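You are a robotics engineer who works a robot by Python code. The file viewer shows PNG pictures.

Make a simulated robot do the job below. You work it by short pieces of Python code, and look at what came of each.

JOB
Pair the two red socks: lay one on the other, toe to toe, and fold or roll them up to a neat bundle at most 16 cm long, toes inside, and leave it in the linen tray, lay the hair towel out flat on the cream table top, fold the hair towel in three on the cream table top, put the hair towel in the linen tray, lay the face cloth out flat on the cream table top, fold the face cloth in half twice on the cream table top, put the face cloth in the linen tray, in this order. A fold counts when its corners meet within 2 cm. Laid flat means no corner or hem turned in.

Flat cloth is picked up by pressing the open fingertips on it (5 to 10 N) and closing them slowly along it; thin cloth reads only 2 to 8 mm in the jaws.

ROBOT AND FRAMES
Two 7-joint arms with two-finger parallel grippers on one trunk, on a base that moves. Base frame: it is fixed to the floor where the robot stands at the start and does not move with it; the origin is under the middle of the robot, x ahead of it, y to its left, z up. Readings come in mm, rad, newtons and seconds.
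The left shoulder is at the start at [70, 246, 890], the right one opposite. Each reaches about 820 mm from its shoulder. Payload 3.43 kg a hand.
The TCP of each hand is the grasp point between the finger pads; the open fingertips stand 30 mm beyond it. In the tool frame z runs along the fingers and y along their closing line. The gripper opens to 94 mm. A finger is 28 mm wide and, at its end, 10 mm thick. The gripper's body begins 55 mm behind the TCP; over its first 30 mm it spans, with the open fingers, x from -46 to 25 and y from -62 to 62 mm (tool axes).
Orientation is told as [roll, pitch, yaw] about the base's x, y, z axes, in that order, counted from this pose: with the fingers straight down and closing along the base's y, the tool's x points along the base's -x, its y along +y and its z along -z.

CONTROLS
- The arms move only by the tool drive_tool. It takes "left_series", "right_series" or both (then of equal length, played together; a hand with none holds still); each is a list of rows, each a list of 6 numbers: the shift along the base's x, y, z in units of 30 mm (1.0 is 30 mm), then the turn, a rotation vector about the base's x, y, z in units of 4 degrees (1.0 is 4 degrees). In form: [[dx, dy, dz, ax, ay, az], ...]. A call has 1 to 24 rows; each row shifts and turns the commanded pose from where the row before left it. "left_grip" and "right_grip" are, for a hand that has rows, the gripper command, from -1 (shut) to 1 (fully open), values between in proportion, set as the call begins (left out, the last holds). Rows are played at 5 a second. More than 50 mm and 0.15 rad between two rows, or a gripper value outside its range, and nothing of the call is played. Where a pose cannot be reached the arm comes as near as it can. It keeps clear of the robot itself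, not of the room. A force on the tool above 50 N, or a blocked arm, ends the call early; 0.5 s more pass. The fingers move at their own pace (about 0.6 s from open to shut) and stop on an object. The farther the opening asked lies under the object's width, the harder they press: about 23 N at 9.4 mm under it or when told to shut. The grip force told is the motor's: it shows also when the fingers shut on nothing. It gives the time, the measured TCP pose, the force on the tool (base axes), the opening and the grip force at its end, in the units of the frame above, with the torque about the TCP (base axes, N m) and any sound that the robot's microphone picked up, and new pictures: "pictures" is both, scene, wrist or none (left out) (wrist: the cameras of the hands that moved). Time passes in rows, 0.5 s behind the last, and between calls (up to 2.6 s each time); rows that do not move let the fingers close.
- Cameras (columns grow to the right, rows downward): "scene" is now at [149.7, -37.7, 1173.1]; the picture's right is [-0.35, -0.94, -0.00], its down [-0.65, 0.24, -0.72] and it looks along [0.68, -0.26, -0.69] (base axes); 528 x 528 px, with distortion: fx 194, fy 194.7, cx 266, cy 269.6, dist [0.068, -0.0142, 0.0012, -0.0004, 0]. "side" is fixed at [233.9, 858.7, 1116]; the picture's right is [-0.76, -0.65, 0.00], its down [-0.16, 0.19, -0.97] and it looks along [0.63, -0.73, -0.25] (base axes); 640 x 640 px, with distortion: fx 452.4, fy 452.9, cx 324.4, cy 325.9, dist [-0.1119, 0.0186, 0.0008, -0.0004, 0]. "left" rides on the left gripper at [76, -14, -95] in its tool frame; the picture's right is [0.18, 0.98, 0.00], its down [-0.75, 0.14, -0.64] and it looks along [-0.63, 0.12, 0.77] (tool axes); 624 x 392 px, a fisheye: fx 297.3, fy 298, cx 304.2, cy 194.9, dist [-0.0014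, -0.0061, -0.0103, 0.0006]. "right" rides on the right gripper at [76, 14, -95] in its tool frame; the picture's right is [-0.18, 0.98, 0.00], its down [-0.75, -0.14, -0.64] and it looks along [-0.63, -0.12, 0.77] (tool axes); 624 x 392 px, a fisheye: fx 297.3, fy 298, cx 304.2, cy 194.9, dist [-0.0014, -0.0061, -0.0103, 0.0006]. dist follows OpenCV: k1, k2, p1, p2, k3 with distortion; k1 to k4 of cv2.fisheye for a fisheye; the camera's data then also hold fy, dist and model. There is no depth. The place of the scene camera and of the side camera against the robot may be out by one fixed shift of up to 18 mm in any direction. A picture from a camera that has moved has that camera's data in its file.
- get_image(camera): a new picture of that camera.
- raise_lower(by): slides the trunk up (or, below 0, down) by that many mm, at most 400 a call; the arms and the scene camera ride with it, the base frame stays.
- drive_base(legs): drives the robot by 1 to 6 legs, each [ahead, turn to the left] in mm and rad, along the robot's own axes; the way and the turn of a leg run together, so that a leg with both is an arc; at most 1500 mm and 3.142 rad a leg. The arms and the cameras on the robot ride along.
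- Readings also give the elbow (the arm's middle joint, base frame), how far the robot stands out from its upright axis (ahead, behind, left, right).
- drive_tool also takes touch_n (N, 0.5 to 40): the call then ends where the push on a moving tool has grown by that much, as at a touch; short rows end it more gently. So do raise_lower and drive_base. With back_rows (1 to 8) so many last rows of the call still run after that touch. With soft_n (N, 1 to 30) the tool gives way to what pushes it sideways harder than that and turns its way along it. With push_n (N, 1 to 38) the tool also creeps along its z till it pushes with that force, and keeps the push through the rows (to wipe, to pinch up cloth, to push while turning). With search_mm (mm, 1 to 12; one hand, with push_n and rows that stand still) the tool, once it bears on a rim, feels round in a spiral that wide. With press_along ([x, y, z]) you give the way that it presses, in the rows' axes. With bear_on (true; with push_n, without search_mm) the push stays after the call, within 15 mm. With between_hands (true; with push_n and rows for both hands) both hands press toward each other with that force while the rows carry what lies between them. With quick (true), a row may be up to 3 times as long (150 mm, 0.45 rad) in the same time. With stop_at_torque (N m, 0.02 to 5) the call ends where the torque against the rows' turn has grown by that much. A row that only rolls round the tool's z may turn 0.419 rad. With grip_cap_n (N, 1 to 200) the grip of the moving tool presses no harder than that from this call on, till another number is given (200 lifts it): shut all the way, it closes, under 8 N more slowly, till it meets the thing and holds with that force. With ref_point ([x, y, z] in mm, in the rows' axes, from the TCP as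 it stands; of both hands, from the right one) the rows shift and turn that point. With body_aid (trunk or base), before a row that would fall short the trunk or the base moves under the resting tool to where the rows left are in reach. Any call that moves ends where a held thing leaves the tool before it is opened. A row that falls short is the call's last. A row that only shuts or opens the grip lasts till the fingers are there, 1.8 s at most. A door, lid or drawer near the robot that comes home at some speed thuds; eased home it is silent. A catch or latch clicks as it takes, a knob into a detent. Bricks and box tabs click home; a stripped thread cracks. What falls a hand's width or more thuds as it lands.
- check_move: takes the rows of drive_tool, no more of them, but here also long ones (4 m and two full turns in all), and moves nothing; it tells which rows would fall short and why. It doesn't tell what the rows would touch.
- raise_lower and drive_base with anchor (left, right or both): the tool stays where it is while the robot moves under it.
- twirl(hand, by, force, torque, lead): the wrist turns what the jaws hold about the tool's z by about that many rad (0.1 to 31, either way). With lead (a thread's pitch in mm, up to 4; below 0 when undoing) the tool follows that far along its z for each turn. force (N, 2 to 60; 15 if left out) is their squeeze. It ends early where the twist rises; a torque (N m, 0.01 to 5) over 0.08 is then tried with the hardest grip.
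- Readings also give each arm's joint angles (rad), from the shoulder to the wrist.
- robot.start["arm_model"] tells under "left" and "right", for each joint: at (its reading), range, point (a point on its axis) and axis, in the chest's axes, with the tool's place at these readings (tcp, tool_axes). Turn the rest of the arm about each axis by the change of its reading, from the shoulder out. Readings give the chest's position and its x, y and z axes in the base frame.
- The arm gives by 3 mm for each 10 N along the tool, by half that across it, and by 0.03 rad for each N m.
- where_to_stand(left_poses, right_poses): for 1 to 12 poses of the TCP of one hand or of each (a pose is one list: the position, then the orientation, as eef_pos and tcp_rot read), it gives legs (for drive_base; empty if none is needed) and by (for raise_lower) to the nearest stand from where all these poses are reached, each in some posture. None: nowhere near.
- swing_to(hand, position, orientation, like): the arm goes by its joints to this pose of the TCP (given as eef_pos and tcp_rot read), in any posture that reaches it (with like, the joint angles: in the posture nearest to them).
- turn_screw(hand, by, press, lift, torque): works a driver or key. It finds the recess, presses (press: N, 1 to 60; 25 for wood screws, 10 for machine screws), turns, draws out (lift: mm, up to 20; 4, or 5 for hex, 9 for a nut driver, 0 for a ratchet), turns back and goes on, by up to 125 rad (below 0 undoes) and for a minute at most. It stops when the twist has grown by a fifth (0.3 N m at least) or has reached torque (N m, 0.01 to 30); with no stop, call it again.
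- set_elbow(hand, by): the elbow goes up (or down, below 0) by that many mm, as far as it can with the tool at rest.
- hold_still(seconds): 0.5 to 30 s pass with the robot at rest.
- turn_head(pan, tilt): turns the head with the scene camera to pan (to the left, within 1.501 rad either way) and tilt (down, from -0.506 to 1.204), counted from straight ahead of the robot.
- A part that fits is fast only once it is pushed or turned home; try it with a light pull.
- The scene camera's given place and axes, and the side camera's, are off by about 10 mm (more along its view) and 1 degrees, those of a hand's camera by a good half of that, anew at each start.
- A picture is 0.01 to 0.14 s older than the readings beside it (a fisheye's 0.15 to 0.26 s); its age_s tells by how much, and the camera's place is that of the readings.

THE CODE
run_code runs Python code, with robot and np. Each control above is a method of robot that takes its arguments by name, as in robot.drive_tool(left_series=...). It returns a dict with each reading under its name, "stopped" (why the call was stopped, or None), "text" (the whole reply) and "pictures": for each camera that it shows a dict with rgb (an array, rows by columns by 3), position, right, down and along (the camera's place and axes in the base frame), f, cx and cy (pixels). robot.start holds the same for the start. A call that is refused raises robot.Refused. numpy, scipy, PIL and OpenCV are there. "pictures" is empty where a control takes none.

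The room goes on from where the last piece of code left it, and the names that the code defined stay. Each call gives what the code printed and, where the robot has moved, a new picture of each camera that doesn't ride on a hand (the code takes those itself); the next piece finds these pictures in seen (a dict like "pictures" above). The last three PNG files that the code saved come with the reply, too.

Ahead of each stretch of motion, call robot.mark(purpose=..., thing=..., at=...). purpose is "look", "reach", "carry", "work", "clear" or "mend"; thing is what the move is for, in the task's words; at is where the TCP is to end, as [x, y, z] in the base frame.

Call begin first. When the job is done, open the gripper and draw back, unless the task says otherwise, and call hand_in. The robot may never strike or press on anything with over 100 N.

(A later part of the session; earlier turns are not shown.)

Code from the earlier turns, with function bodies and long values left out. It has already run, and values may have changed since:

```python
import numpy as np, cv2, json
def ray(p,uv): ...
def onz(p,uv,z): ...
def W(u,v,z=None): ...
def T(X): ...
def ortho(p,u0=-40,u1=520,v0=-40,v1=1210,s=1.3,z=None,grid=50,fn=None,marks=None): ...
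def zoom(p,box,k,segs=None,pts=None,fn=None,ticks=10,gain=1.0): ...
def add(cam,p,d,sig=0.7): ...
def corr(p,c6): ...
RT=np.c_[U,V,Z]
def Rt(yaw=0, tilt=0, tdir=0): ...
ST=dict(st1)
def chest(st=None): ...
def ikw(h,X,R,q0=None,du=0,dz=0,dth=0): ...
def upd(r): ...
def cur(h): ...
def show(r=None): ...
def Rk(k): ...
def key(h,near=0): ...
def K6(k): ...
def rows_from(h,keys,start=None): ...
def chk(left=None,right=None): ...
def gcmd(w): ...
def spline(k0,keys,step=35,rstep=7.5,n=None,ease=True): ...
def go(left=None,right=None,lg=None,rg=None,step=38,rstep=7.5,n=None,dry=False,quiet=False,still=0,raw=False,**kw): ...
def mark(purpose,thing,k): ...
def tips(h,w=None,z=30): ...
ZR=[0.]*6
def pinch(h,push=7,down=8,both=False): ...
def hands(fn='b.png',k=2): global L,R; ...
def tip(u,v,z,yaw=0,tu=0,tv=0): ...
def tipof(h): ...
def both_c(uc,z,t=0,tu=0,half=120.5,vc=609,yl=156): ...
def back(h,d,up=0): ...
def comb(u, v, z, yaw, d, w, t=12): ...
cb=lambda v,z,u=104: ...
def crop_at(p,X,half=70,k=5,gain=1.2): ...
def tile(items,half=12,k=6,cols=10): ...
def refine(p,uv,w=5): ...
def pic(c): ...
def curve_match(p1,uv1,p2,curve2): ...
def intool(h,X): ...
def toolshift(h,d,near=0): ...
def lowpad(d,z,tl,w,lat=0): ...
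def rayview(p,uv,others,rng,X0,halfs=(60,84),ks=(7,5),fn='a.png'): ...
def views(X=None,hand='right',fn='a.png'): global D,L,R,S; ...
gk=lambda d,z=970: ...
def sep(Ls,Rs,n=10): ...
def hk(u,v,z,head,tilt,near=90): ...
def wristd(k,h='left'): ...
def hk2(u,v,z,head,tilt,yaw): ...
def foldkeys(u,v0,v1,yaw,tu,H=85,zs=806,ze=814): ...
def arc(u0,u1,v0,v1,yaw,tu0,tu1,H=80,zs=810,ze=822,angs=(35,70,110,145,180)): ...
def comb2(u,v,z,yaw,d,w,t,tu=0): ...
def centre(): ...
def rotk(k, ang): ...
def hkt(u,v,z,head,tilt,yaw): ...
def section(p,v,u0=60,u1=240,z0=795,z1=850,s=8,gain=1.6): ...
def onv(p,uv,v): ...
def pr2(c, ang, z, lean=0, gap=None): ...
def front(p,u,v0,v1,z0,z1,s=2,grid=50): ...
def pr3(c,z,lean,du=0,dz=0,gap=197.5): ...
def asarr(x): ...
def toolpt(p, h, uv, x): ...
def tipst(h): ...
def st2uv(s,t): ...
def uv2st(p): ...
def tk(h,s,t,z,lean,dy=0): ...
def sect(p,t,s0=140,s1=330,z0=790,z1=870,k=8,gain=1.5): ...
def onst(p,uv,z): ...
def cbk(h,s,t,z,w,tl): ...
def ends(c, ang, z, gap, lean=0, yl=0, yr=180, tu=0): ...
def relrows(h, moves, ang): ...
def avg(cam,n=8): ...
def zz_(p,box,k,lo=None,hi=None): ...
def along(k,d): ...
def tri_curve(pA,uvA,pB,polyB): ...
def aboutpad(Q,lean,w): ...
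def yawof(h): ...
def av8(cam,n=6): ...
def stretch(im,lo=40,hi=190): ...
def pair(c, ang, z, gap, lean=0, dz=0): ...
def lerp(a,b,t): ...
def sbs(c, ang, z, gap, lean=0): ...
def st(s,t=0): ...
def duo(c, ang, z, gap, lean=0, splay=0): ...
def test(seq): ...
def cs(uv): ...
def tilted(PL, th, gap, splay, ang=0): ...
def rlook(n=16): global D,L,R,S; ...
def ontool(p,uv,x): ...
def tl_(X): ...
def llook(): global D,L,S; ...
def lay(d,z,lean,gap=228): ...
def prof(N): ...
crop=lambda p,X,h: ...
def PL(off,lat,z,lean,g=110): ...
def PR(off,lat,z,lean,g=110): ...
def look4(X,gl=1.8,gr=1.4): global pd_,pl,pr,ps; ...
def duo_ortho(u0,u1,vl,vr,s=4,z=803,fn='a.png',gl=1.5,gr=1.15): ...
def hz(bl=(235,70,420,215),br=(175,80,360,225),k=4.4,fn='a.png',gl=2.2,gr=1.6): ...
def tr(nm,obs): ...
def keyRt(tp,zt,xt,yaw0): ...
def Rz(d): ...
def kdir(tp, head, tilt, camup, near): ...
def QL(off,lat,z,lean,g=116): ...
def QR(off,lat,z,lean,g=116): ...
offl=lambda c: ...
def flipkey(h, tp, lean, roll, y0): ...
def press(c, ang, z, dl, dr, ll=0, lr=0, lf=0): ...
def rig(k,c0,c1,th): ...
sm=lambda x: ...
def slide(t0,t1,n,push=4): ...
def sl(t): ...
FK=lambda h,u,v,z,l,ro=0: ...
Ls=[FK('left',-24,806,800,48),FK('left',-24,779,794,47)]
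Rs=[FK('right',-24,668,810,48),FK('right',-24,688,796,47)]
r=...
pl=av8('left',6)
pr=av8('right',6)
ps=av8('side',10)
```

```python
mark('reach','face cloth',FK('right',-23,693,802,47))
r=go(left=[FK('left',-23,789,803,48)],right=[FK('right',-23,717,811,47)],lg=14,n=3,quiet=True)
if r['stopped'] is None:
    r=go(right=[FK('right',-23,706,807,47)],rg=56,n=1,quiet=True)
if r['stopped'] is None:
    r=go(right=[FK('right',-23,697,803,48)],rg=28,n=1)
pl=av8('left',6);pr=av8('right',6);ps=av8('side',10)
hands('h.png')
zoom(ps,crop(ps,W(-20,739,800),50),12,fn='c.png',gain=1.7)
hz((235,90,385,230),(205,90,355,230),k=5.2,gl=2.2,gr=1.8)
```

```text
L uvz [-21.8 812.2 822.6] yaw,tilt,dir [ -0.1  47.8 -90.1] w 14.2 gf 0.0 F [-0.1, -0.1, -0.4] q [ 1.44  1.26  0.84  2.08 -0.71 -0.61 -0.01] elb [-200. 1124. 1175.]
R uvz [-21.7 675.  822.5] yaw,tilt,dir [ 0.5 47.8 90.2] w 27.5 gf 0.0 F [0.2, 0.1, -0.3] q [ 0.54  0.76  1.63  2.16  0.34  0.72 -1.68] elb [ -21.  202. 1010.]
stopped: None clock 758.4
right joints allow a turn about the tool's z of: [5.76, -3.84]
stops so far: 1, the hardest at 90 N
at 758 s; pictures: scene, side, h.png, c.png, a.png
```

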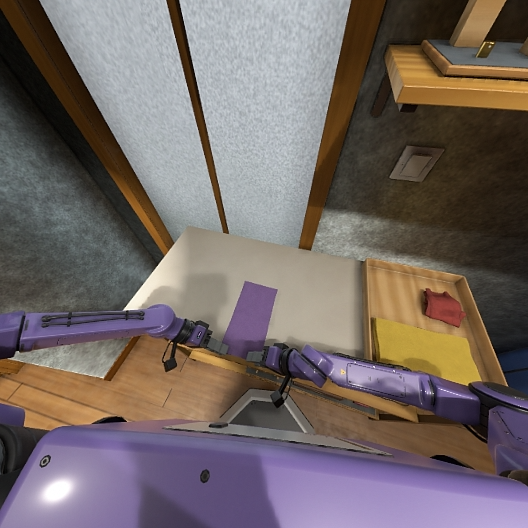

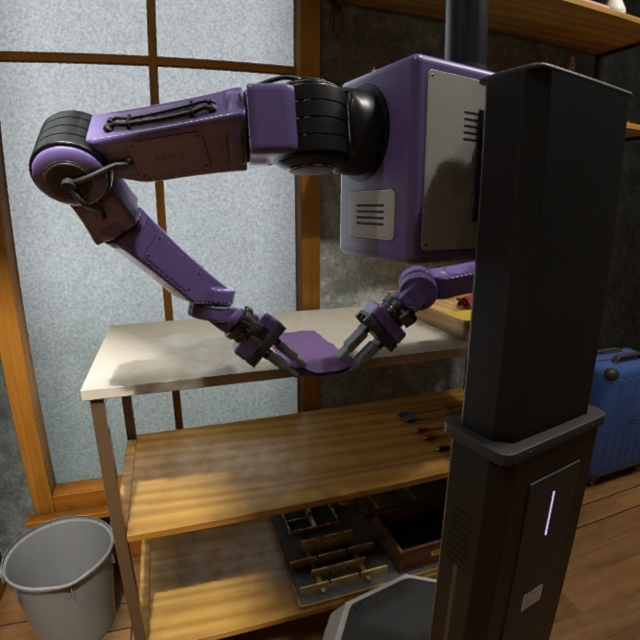

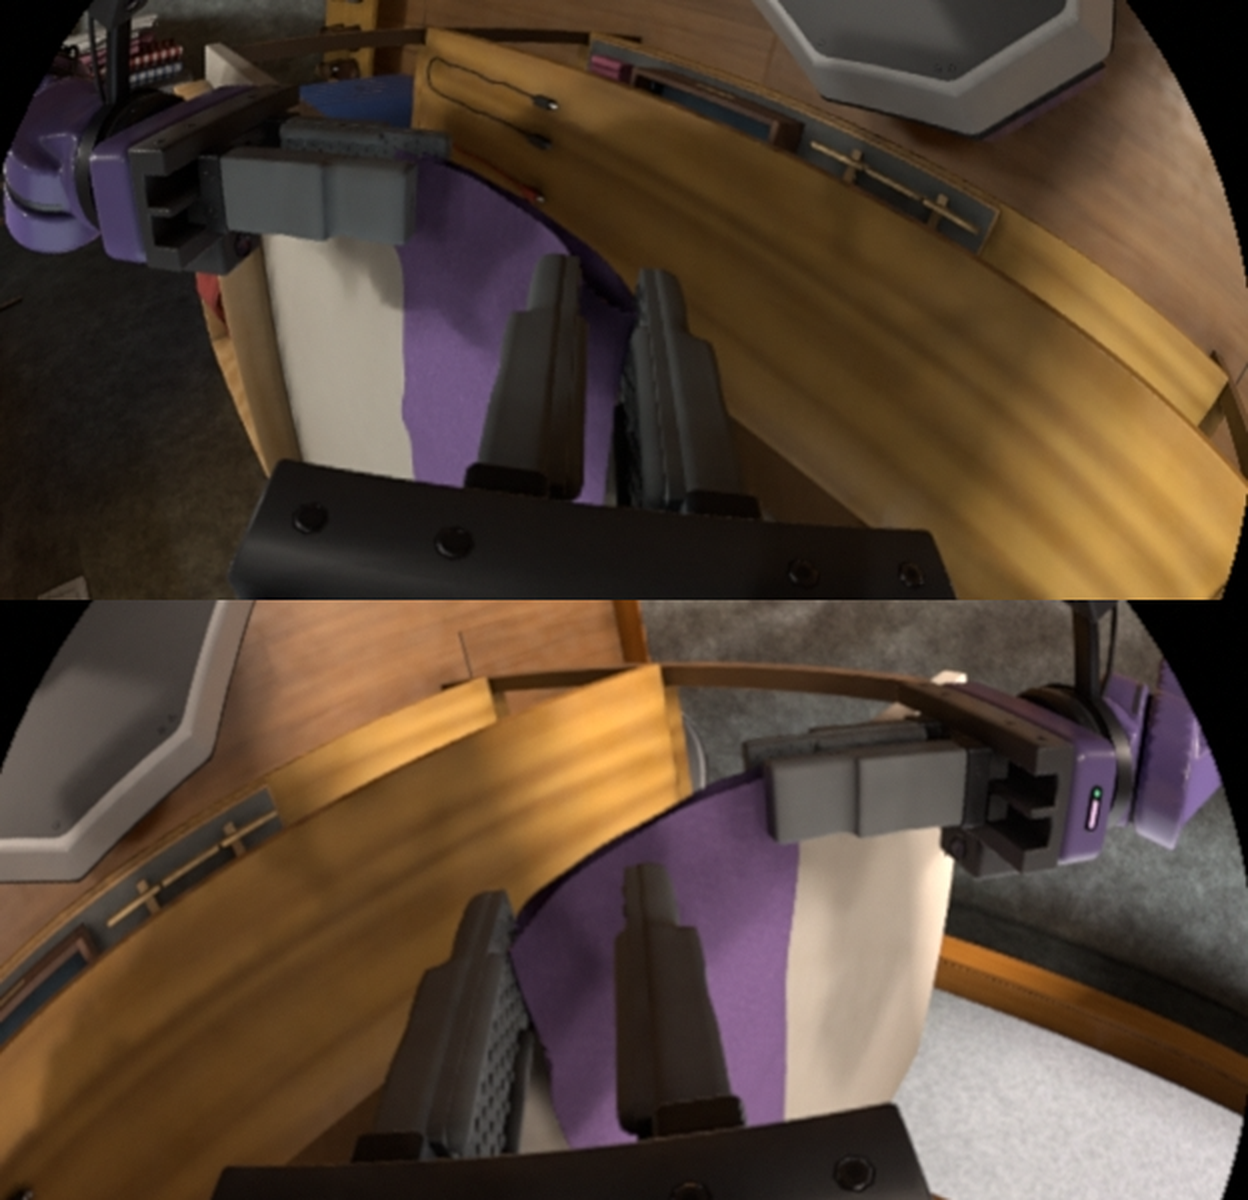

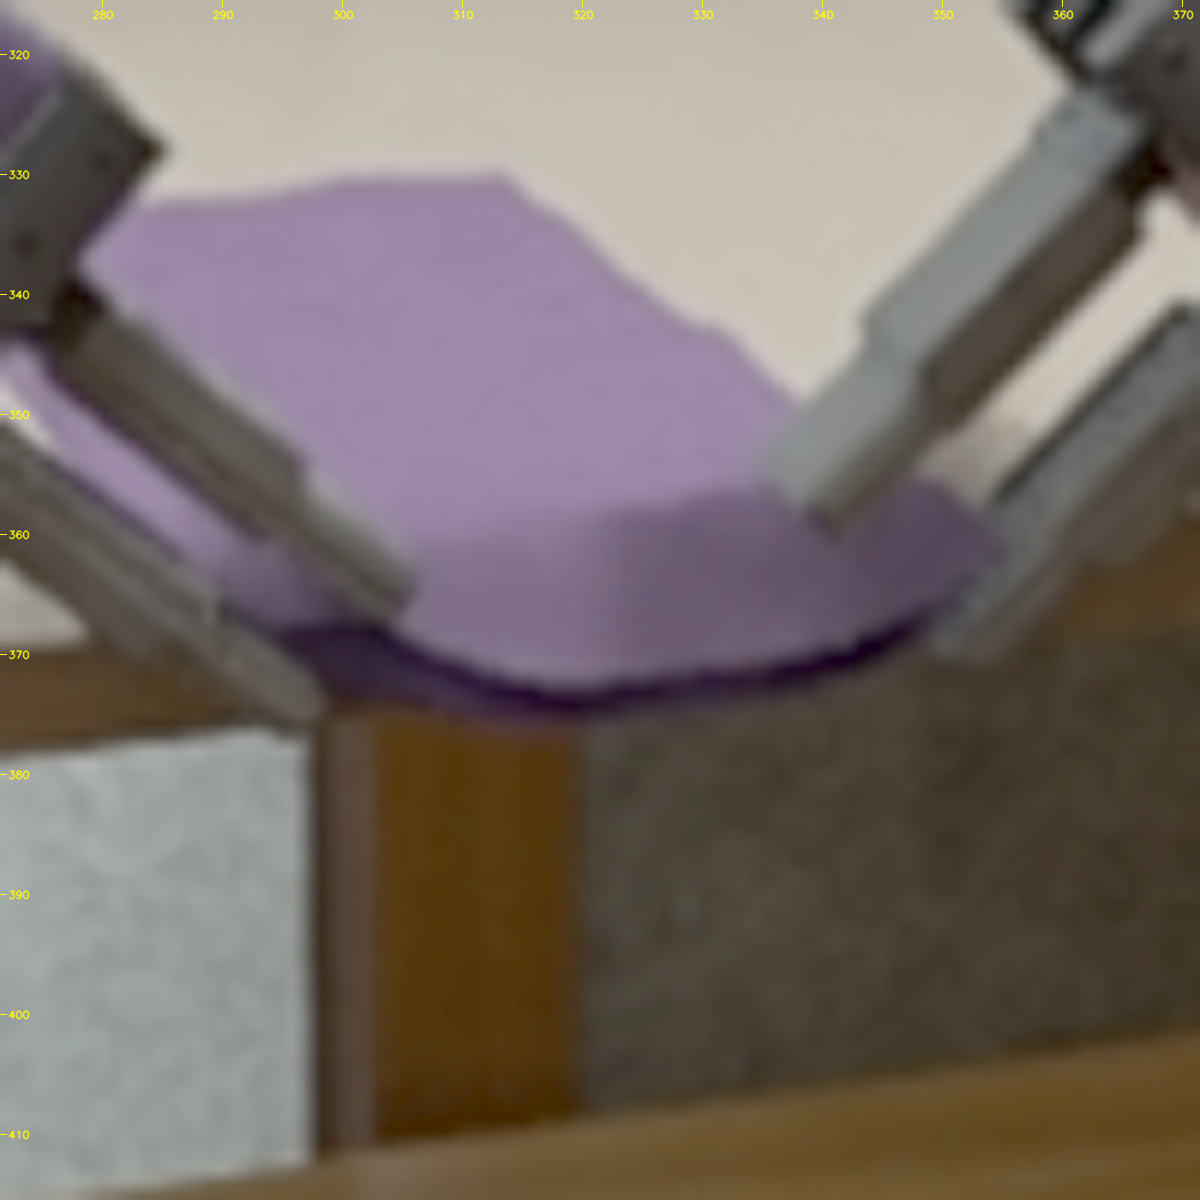

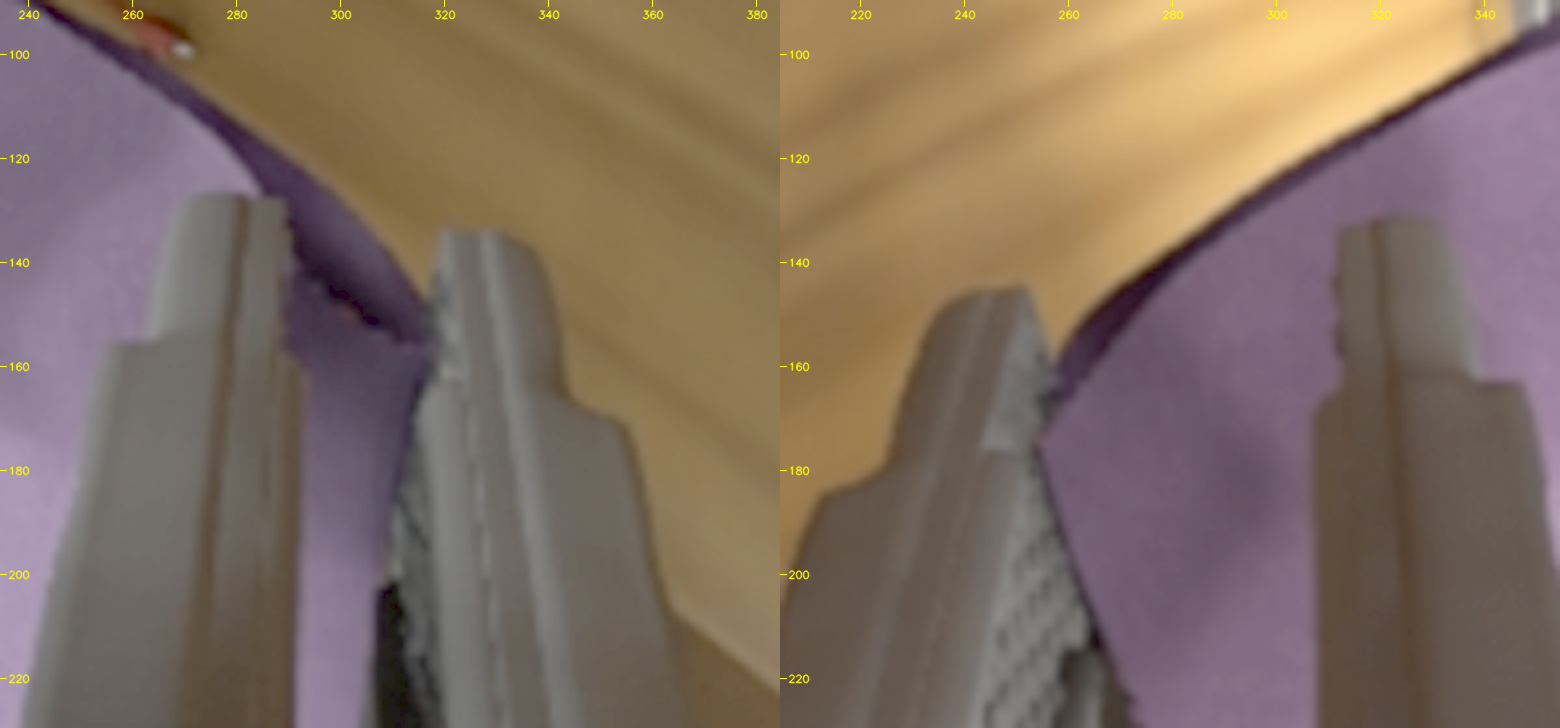

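```python
def onface(h,p,px,side,off=1.5):
    k0=key(h,0 if h=='left' else 360);Rq=Rk(k0);tpB=W(*along(k0,30)[:3])
    dt=Rq.T@np.ravel(ray(p,px));ot=Rq.T@(np.array(p['position'])-tpB)
    y=side*(ST[h+'_grip_width']/2-off);t=(y-ot[1])/dt[1];return (ot+t*dt).round(1)
for px in ((252,145),(255,173),(257.5,162),(264,207),(271,225),(262,215)): print('R',px,onface('right',pr,px,-1,0),onface('right',pr,px,-1,2.5))
for px in ((320,134),(318,156),(308,190),(308,203)): print('L',px,onface('left',pl,px,1,0),onface('left',pl,px,1,2.5))
c=tr('hem top corner',[(pr,(255,173)),(pl,(204,79.5)),(ps,(354.7,361))])
k0=key('right',360);print((RT.T@Rk(k0)).T@(c-along(k0,30)[:3]))
zoom(pl,(170,55,250,115),14,fn='a.png',gain=2.2)
zoom(pr,(345,60,425,120),14,fn='b.png',gain=1.8)
```

```text
R (252, 145) [ 14.6 -13.8  -0.8] [ 18.9 -11.2  -9.1]
R (255, 173) [  5.  -13.8 -10.6] [ 10.  -11.2 -18.2]
R (257.5, 162) [  4.9 -13.8  -1.2] [  9.9 -11.2  -9.4]
R (264, 207) [-12.1 -13.8 -15.4] [ -6.  -11.2 -22.7]
R (271, 225) [-25.  -13.8 -15.2] [-18.  -11.2 -22.5]
R (262, 215) [-11.1 -13.8 -22.2] [ -5.  -11.2 -29. ]
L (320, 134) [17.8  7.1 -7. ] [ 25.4   4.6 -21.7]
L (318, 156) [ 11.2   7.1 -16. ] [ 19.5   4.6 -29.6]
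L (308, 190) [-11.9   7.1 -12.4] [ -0.8   4.6 -26.4]
L (308, 203) [-12.9   7.1 -21.3] [ -1.7   4.6 -34.2]
hem top corner [-27.9 676.7 804. ] [4.7 4.8 2.2]
[  6.26730951 -12.55656482 -16.27071102]
at 758 s; pictures: a.png, b.png
```

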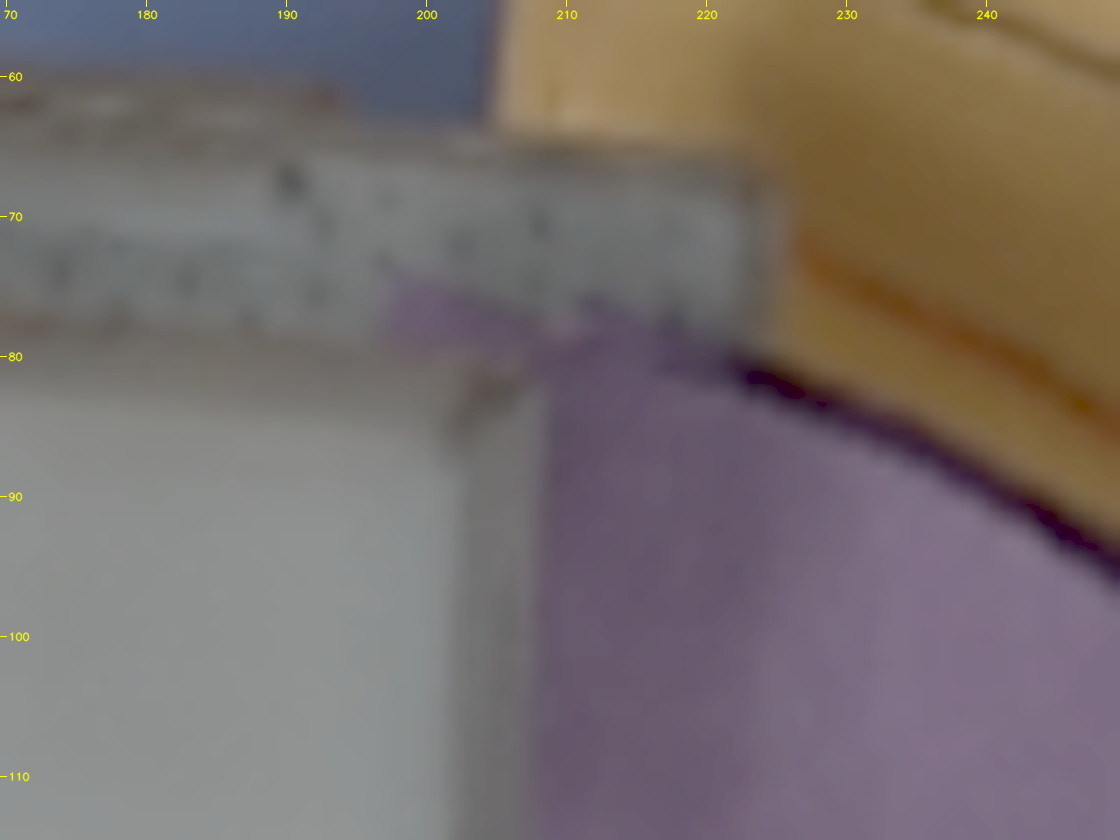

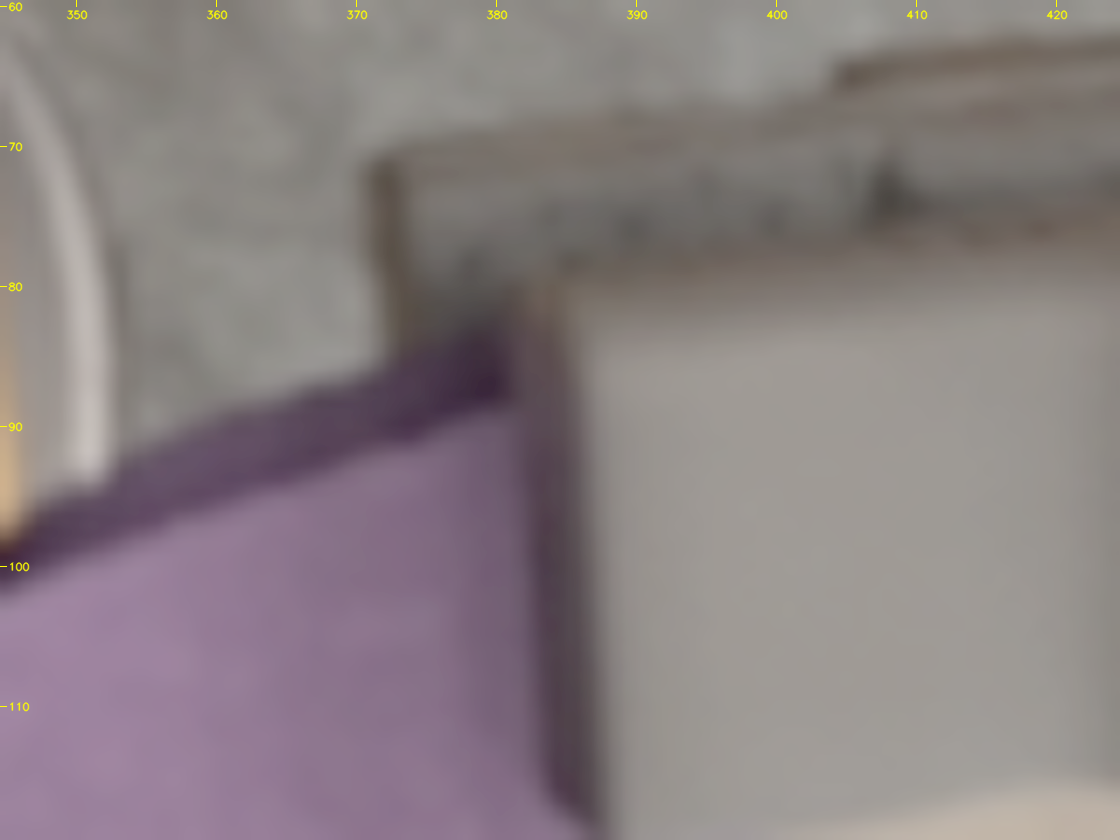

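```python
r=go(left=[FK('left',-22,789.5,802.5,48)],right=[FK('right',-22,694,802,48)],lg=8,rg=13,n=1)
pl=av8('left',8);pr=av8('right',8);ps=av8('side',10)
zoom(pl,(160,50,250,115),12,fn='b.png',gain=2.2)
zoom(ps,crop(ps,W(-20,739,800),45),12,fn='c.png',gain=1.7)
hz((255,100,365,220),(225,100,335,220),k=7,gl=2.2,gr=1.8)
```

```text
L uvz [-24.  811.2 821.8] yaw,tilt,dir [ -0.1  48.  -89.7] w 8.4 gf 0.0 F [-0.4, 0.5, -0.4] q [ 1.44  1.26  0.84  2.08 -0.71 -0.61 -0.01] elb [-200. 1124. 1175.]
R uvz [-23.1 671.3 822.2] yaw,tilt,dir [-0.1 48.4 89.9] w 12.7 gf 0.1 F [0.6, 0.1, 0.4] q [ 0.53  0.77  1.64  2.17  0.33  0.7  -1.67] elb [ -23.  203. 1013.]
stopped: None clock 759.8
left joints allow a turn about the tool's z of: [3.142, -4.363]
right joints allow a turn about the tool's z of: [5.76, -3.84]
stops so far: 1, the hardest at 90 N
at 760 s; pictures: scene, side, b.png, c.png, a.png
```

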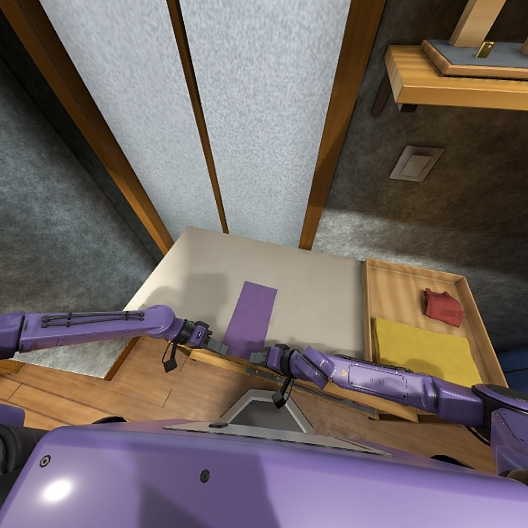

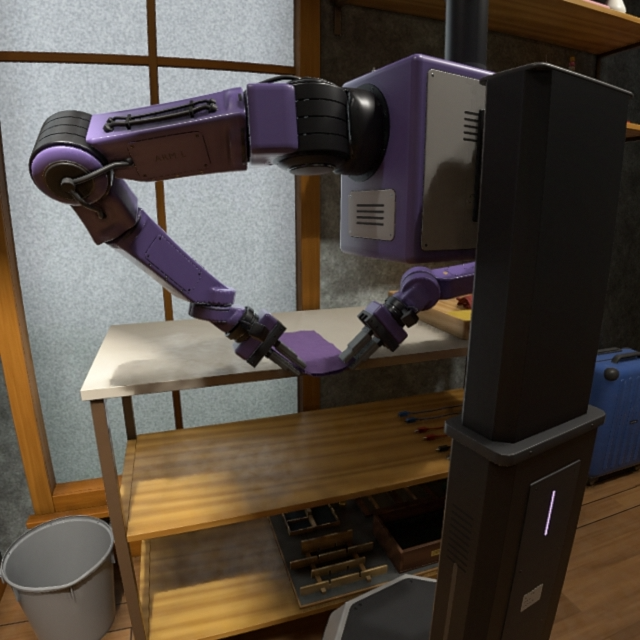

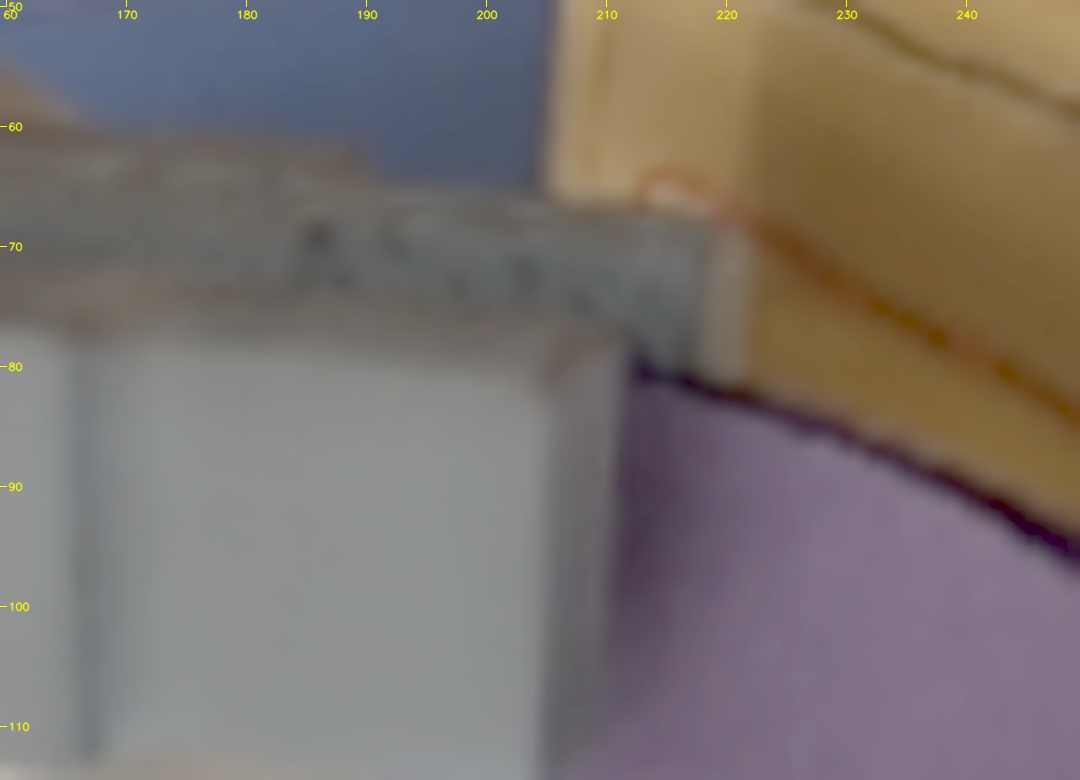

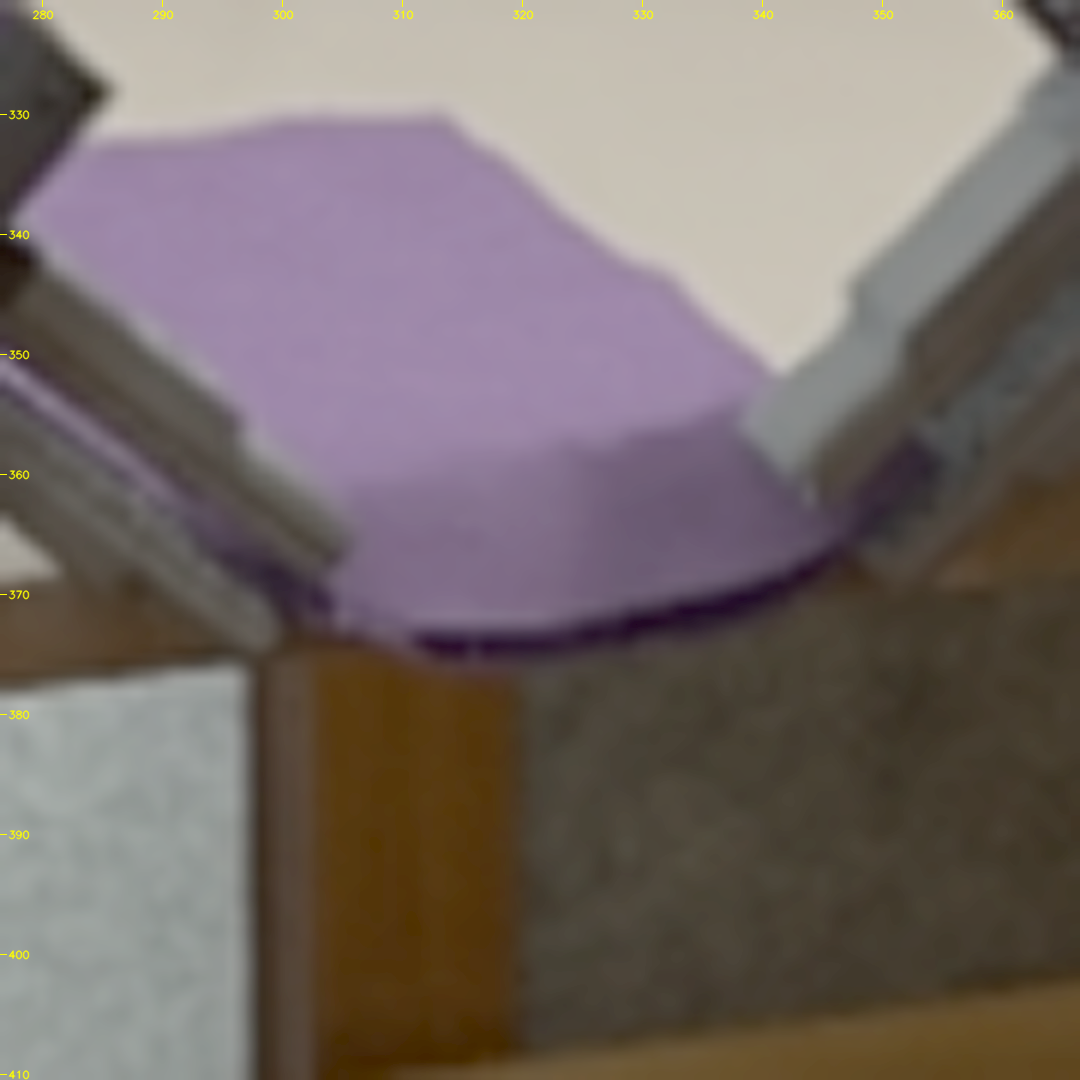

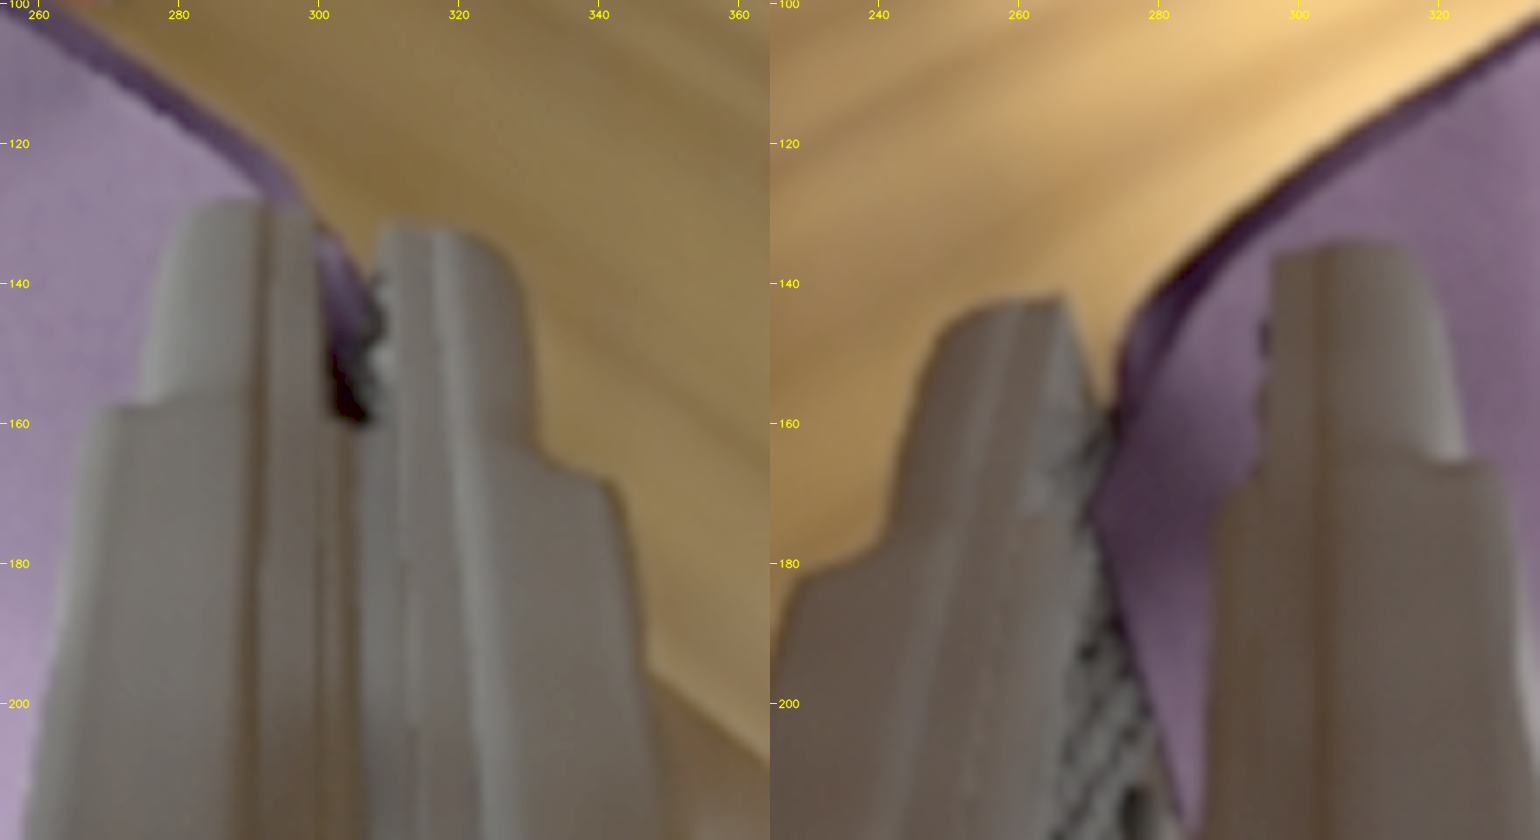

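```python
r=upd(robot.drive_tool(left_series=[ZR]*3,right_series=[ZR]*3,left_grip=-1,right_grip=-1,grip_cap_n=200));show(r)
ok=r['stopped'] is None and all(1.0<ST[h+'_grip_width']<3.5 and ST[h+'_gripper_force']>10 for h in('left','right'))
if ok:
    Ls=[FK('left',-20,790,816,50,10),FK('left',-9,791,836,54,28),FK('left',12,792,864,62,52)]
    Rs=[FK('right',-20,694,816,50,10),FK('right',-9,693,836,54,28),FK('right',12,692,864,62,52)]
    r=go(left=Ls,right=Rs,dry=True,step=14,rstep=7)
    if 'every row' in r['text']:
        mark('work','face cloth',FK('left',232,792,822,42,180))
        r=go(left=Ls,right=Rs,step=14,rstep=7)
pl=av8('left',6);pr=av8('right',6);ps=av8('side',10)
hands('h.png')
zoom(ps,crop(ps,W(30,739,830),60),10,fn='c.png',gain=1.7)
```

```text
L uvz [-23.3 812.2 823. ] yaw,tilt,dir [ -0.1  48.2 -90. ] w 2.6 gf 13.9 F [-0.9, -2.5, 1.8] q [ 1.44  1.26  0.84  2.08 -0.7  -0.61 -0.02] elb [-200. 1124. 1175.]
R uvz [-24.1 672.8 824.6] yaw,tilt,dir [ 0.2 48.9 89.9] w 2.4 gf 23.3 F [0.5, 3.7, 6.0] q [ 0.52  0.77  1.63  2.17  0.33  0.69 -1.67] elb [ -23.  200. 1011.]
stopped: None clock 760.8
left joints allow a turn about the tool's z of: [3.142, -4.363]
right joints allow a turn about the tool's z of: [5.76, -3.84]
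stops so far: 1, the hardest at 90 N
10 rows: every row is in reach
L uvz [ 11.9 814.4 876.3] yaw,tilt,dir [ 51.8  62.5 -90.4] w 2.5 gf 23.4 F [-4.7, -7.2, -1.5] q [ 1.53  1.25  0.84  1.99 -0.16 -0.87  0.63] elb [-198. 1126. 1186.]
R uvz [ 12.7 665.6 876. ] yaw,tilt,dir [-52.2  62.1  90.5] w 2.4 gf 23.1 F [5.7, 8.1, -0.1] q [ 0.33  0.85  1.95  2.2   0.84  0.52 -1.2 ] elb [ -60.  174. 1016.]
stopped: None clock 763.4
left joints allow a turn about the tool's z of: [3.84, -3.142]
right joints allow a turn about the tool's z of: [4.712, -4.712]
stops so far: 1, the hardest at 90 N
at 763 s; pictures: scene, side, h.png, c.png
```

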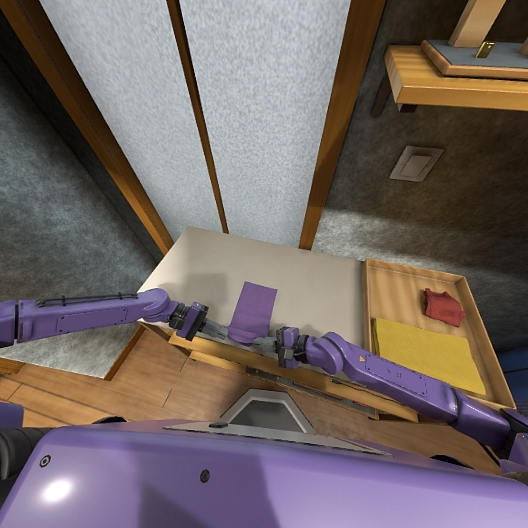

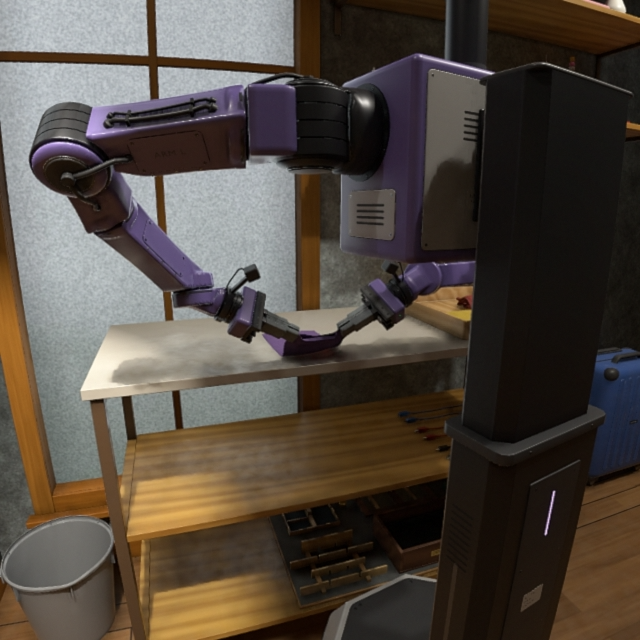

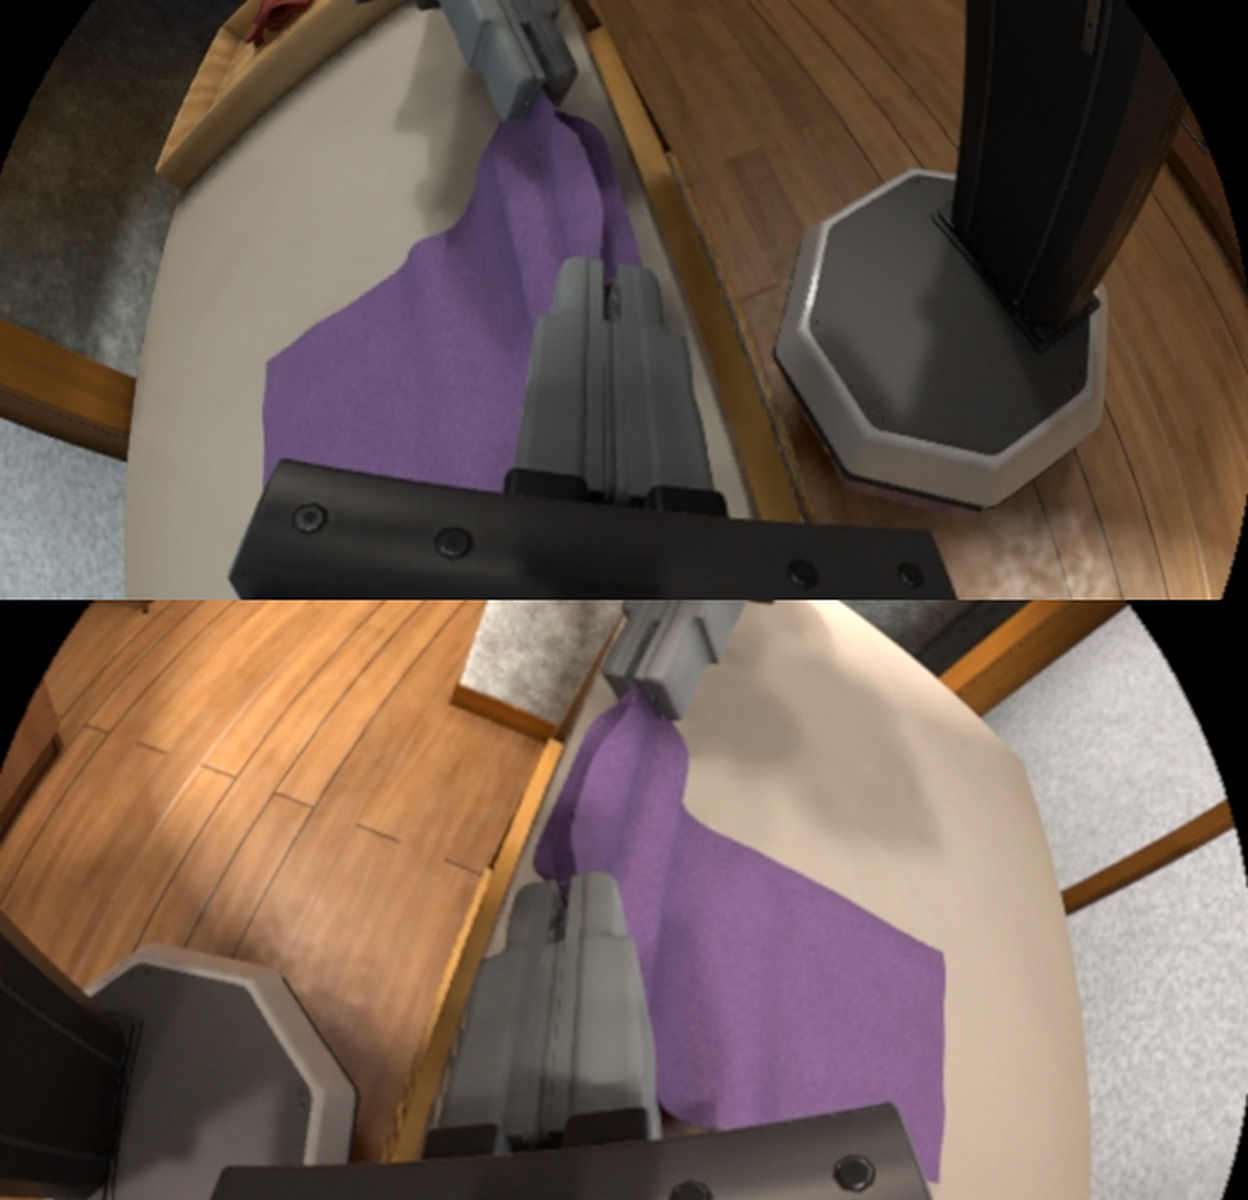

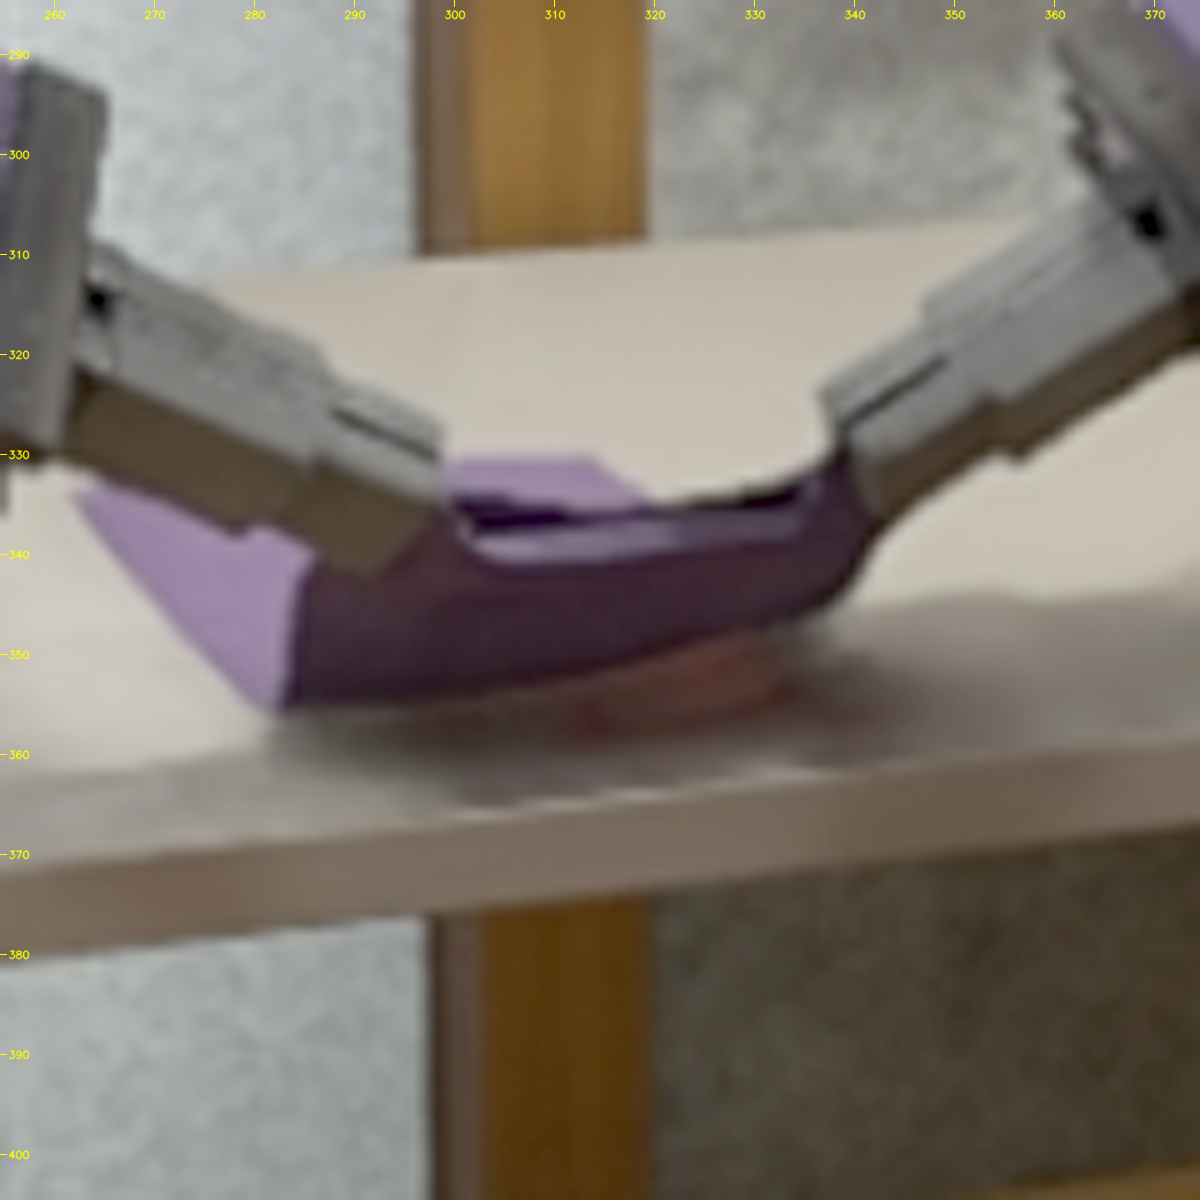

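```python
def FP(u,vc,z,l,ro,gap): return FK('left',u,vc+gap/2,z,l,ro),FK('right',u,vc-gap/2,z,l,ro)
seq=[FP(28,741,879,67,62,91),FP(58,742,897,74,79,91),FP(107,744,910,80,103,94),FP(158,746,897,72,131,92),FP(200,747,864,58,156,93),FP(220,747,842,50,171,95)]
Ls=[a for a,b in seq];Rs=[b for a,b in seq]
r=go(left=Ls,right=Rs,dry=True,step=18,rstep=7.5)
if 'every row' in r['text']:
    r=go(left=Ls,right=Rs,step=18,rstep=7.5)
pl=av8('left',6);pr=av8('right',6);ps=av8('side',10);pc=av8('scene',10)
hands('h.png')
zoom(ps,crop(ps,W(170,745,820),55),10,fn='c.png',gain=1.7)
ortho(pc,50,300,620,870,4,803,fn='a.png',grid=20)
```

```text
20 rows: every row is in reach
L uvz [221.4 818.5 862.6] yaw,tilt,dir [171.1  50.3 -90.5] w 2.4 gf 23.3 F [-2.3, -4.3, 0.2] q [ 1.7   0.46  0.55  1.23  0.5  -1.09  2.69] elb [ -16. 1003. 1213.]
R uvz [221.6 677.3 862.9] yaw,tilt,dir [-170.9   50.5   90.3] w 2.3 gf 23.1 F [2.5, 4.3, 0.4] q [0.93 0.63 1.76 1.57 1.47 0.74 0.41] elb [  57.  252. 1066.]
stopped: None clock 768.1
left joints allow a turn about the tool's z of: [6.283, -0.349]
right joints allow a turn about the tool's z of: [2.618, -3.316]
stops so far: 1, the hardest at 90 N
at 768 s; pictures: scene, side, h.png, c.png, a.png
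```

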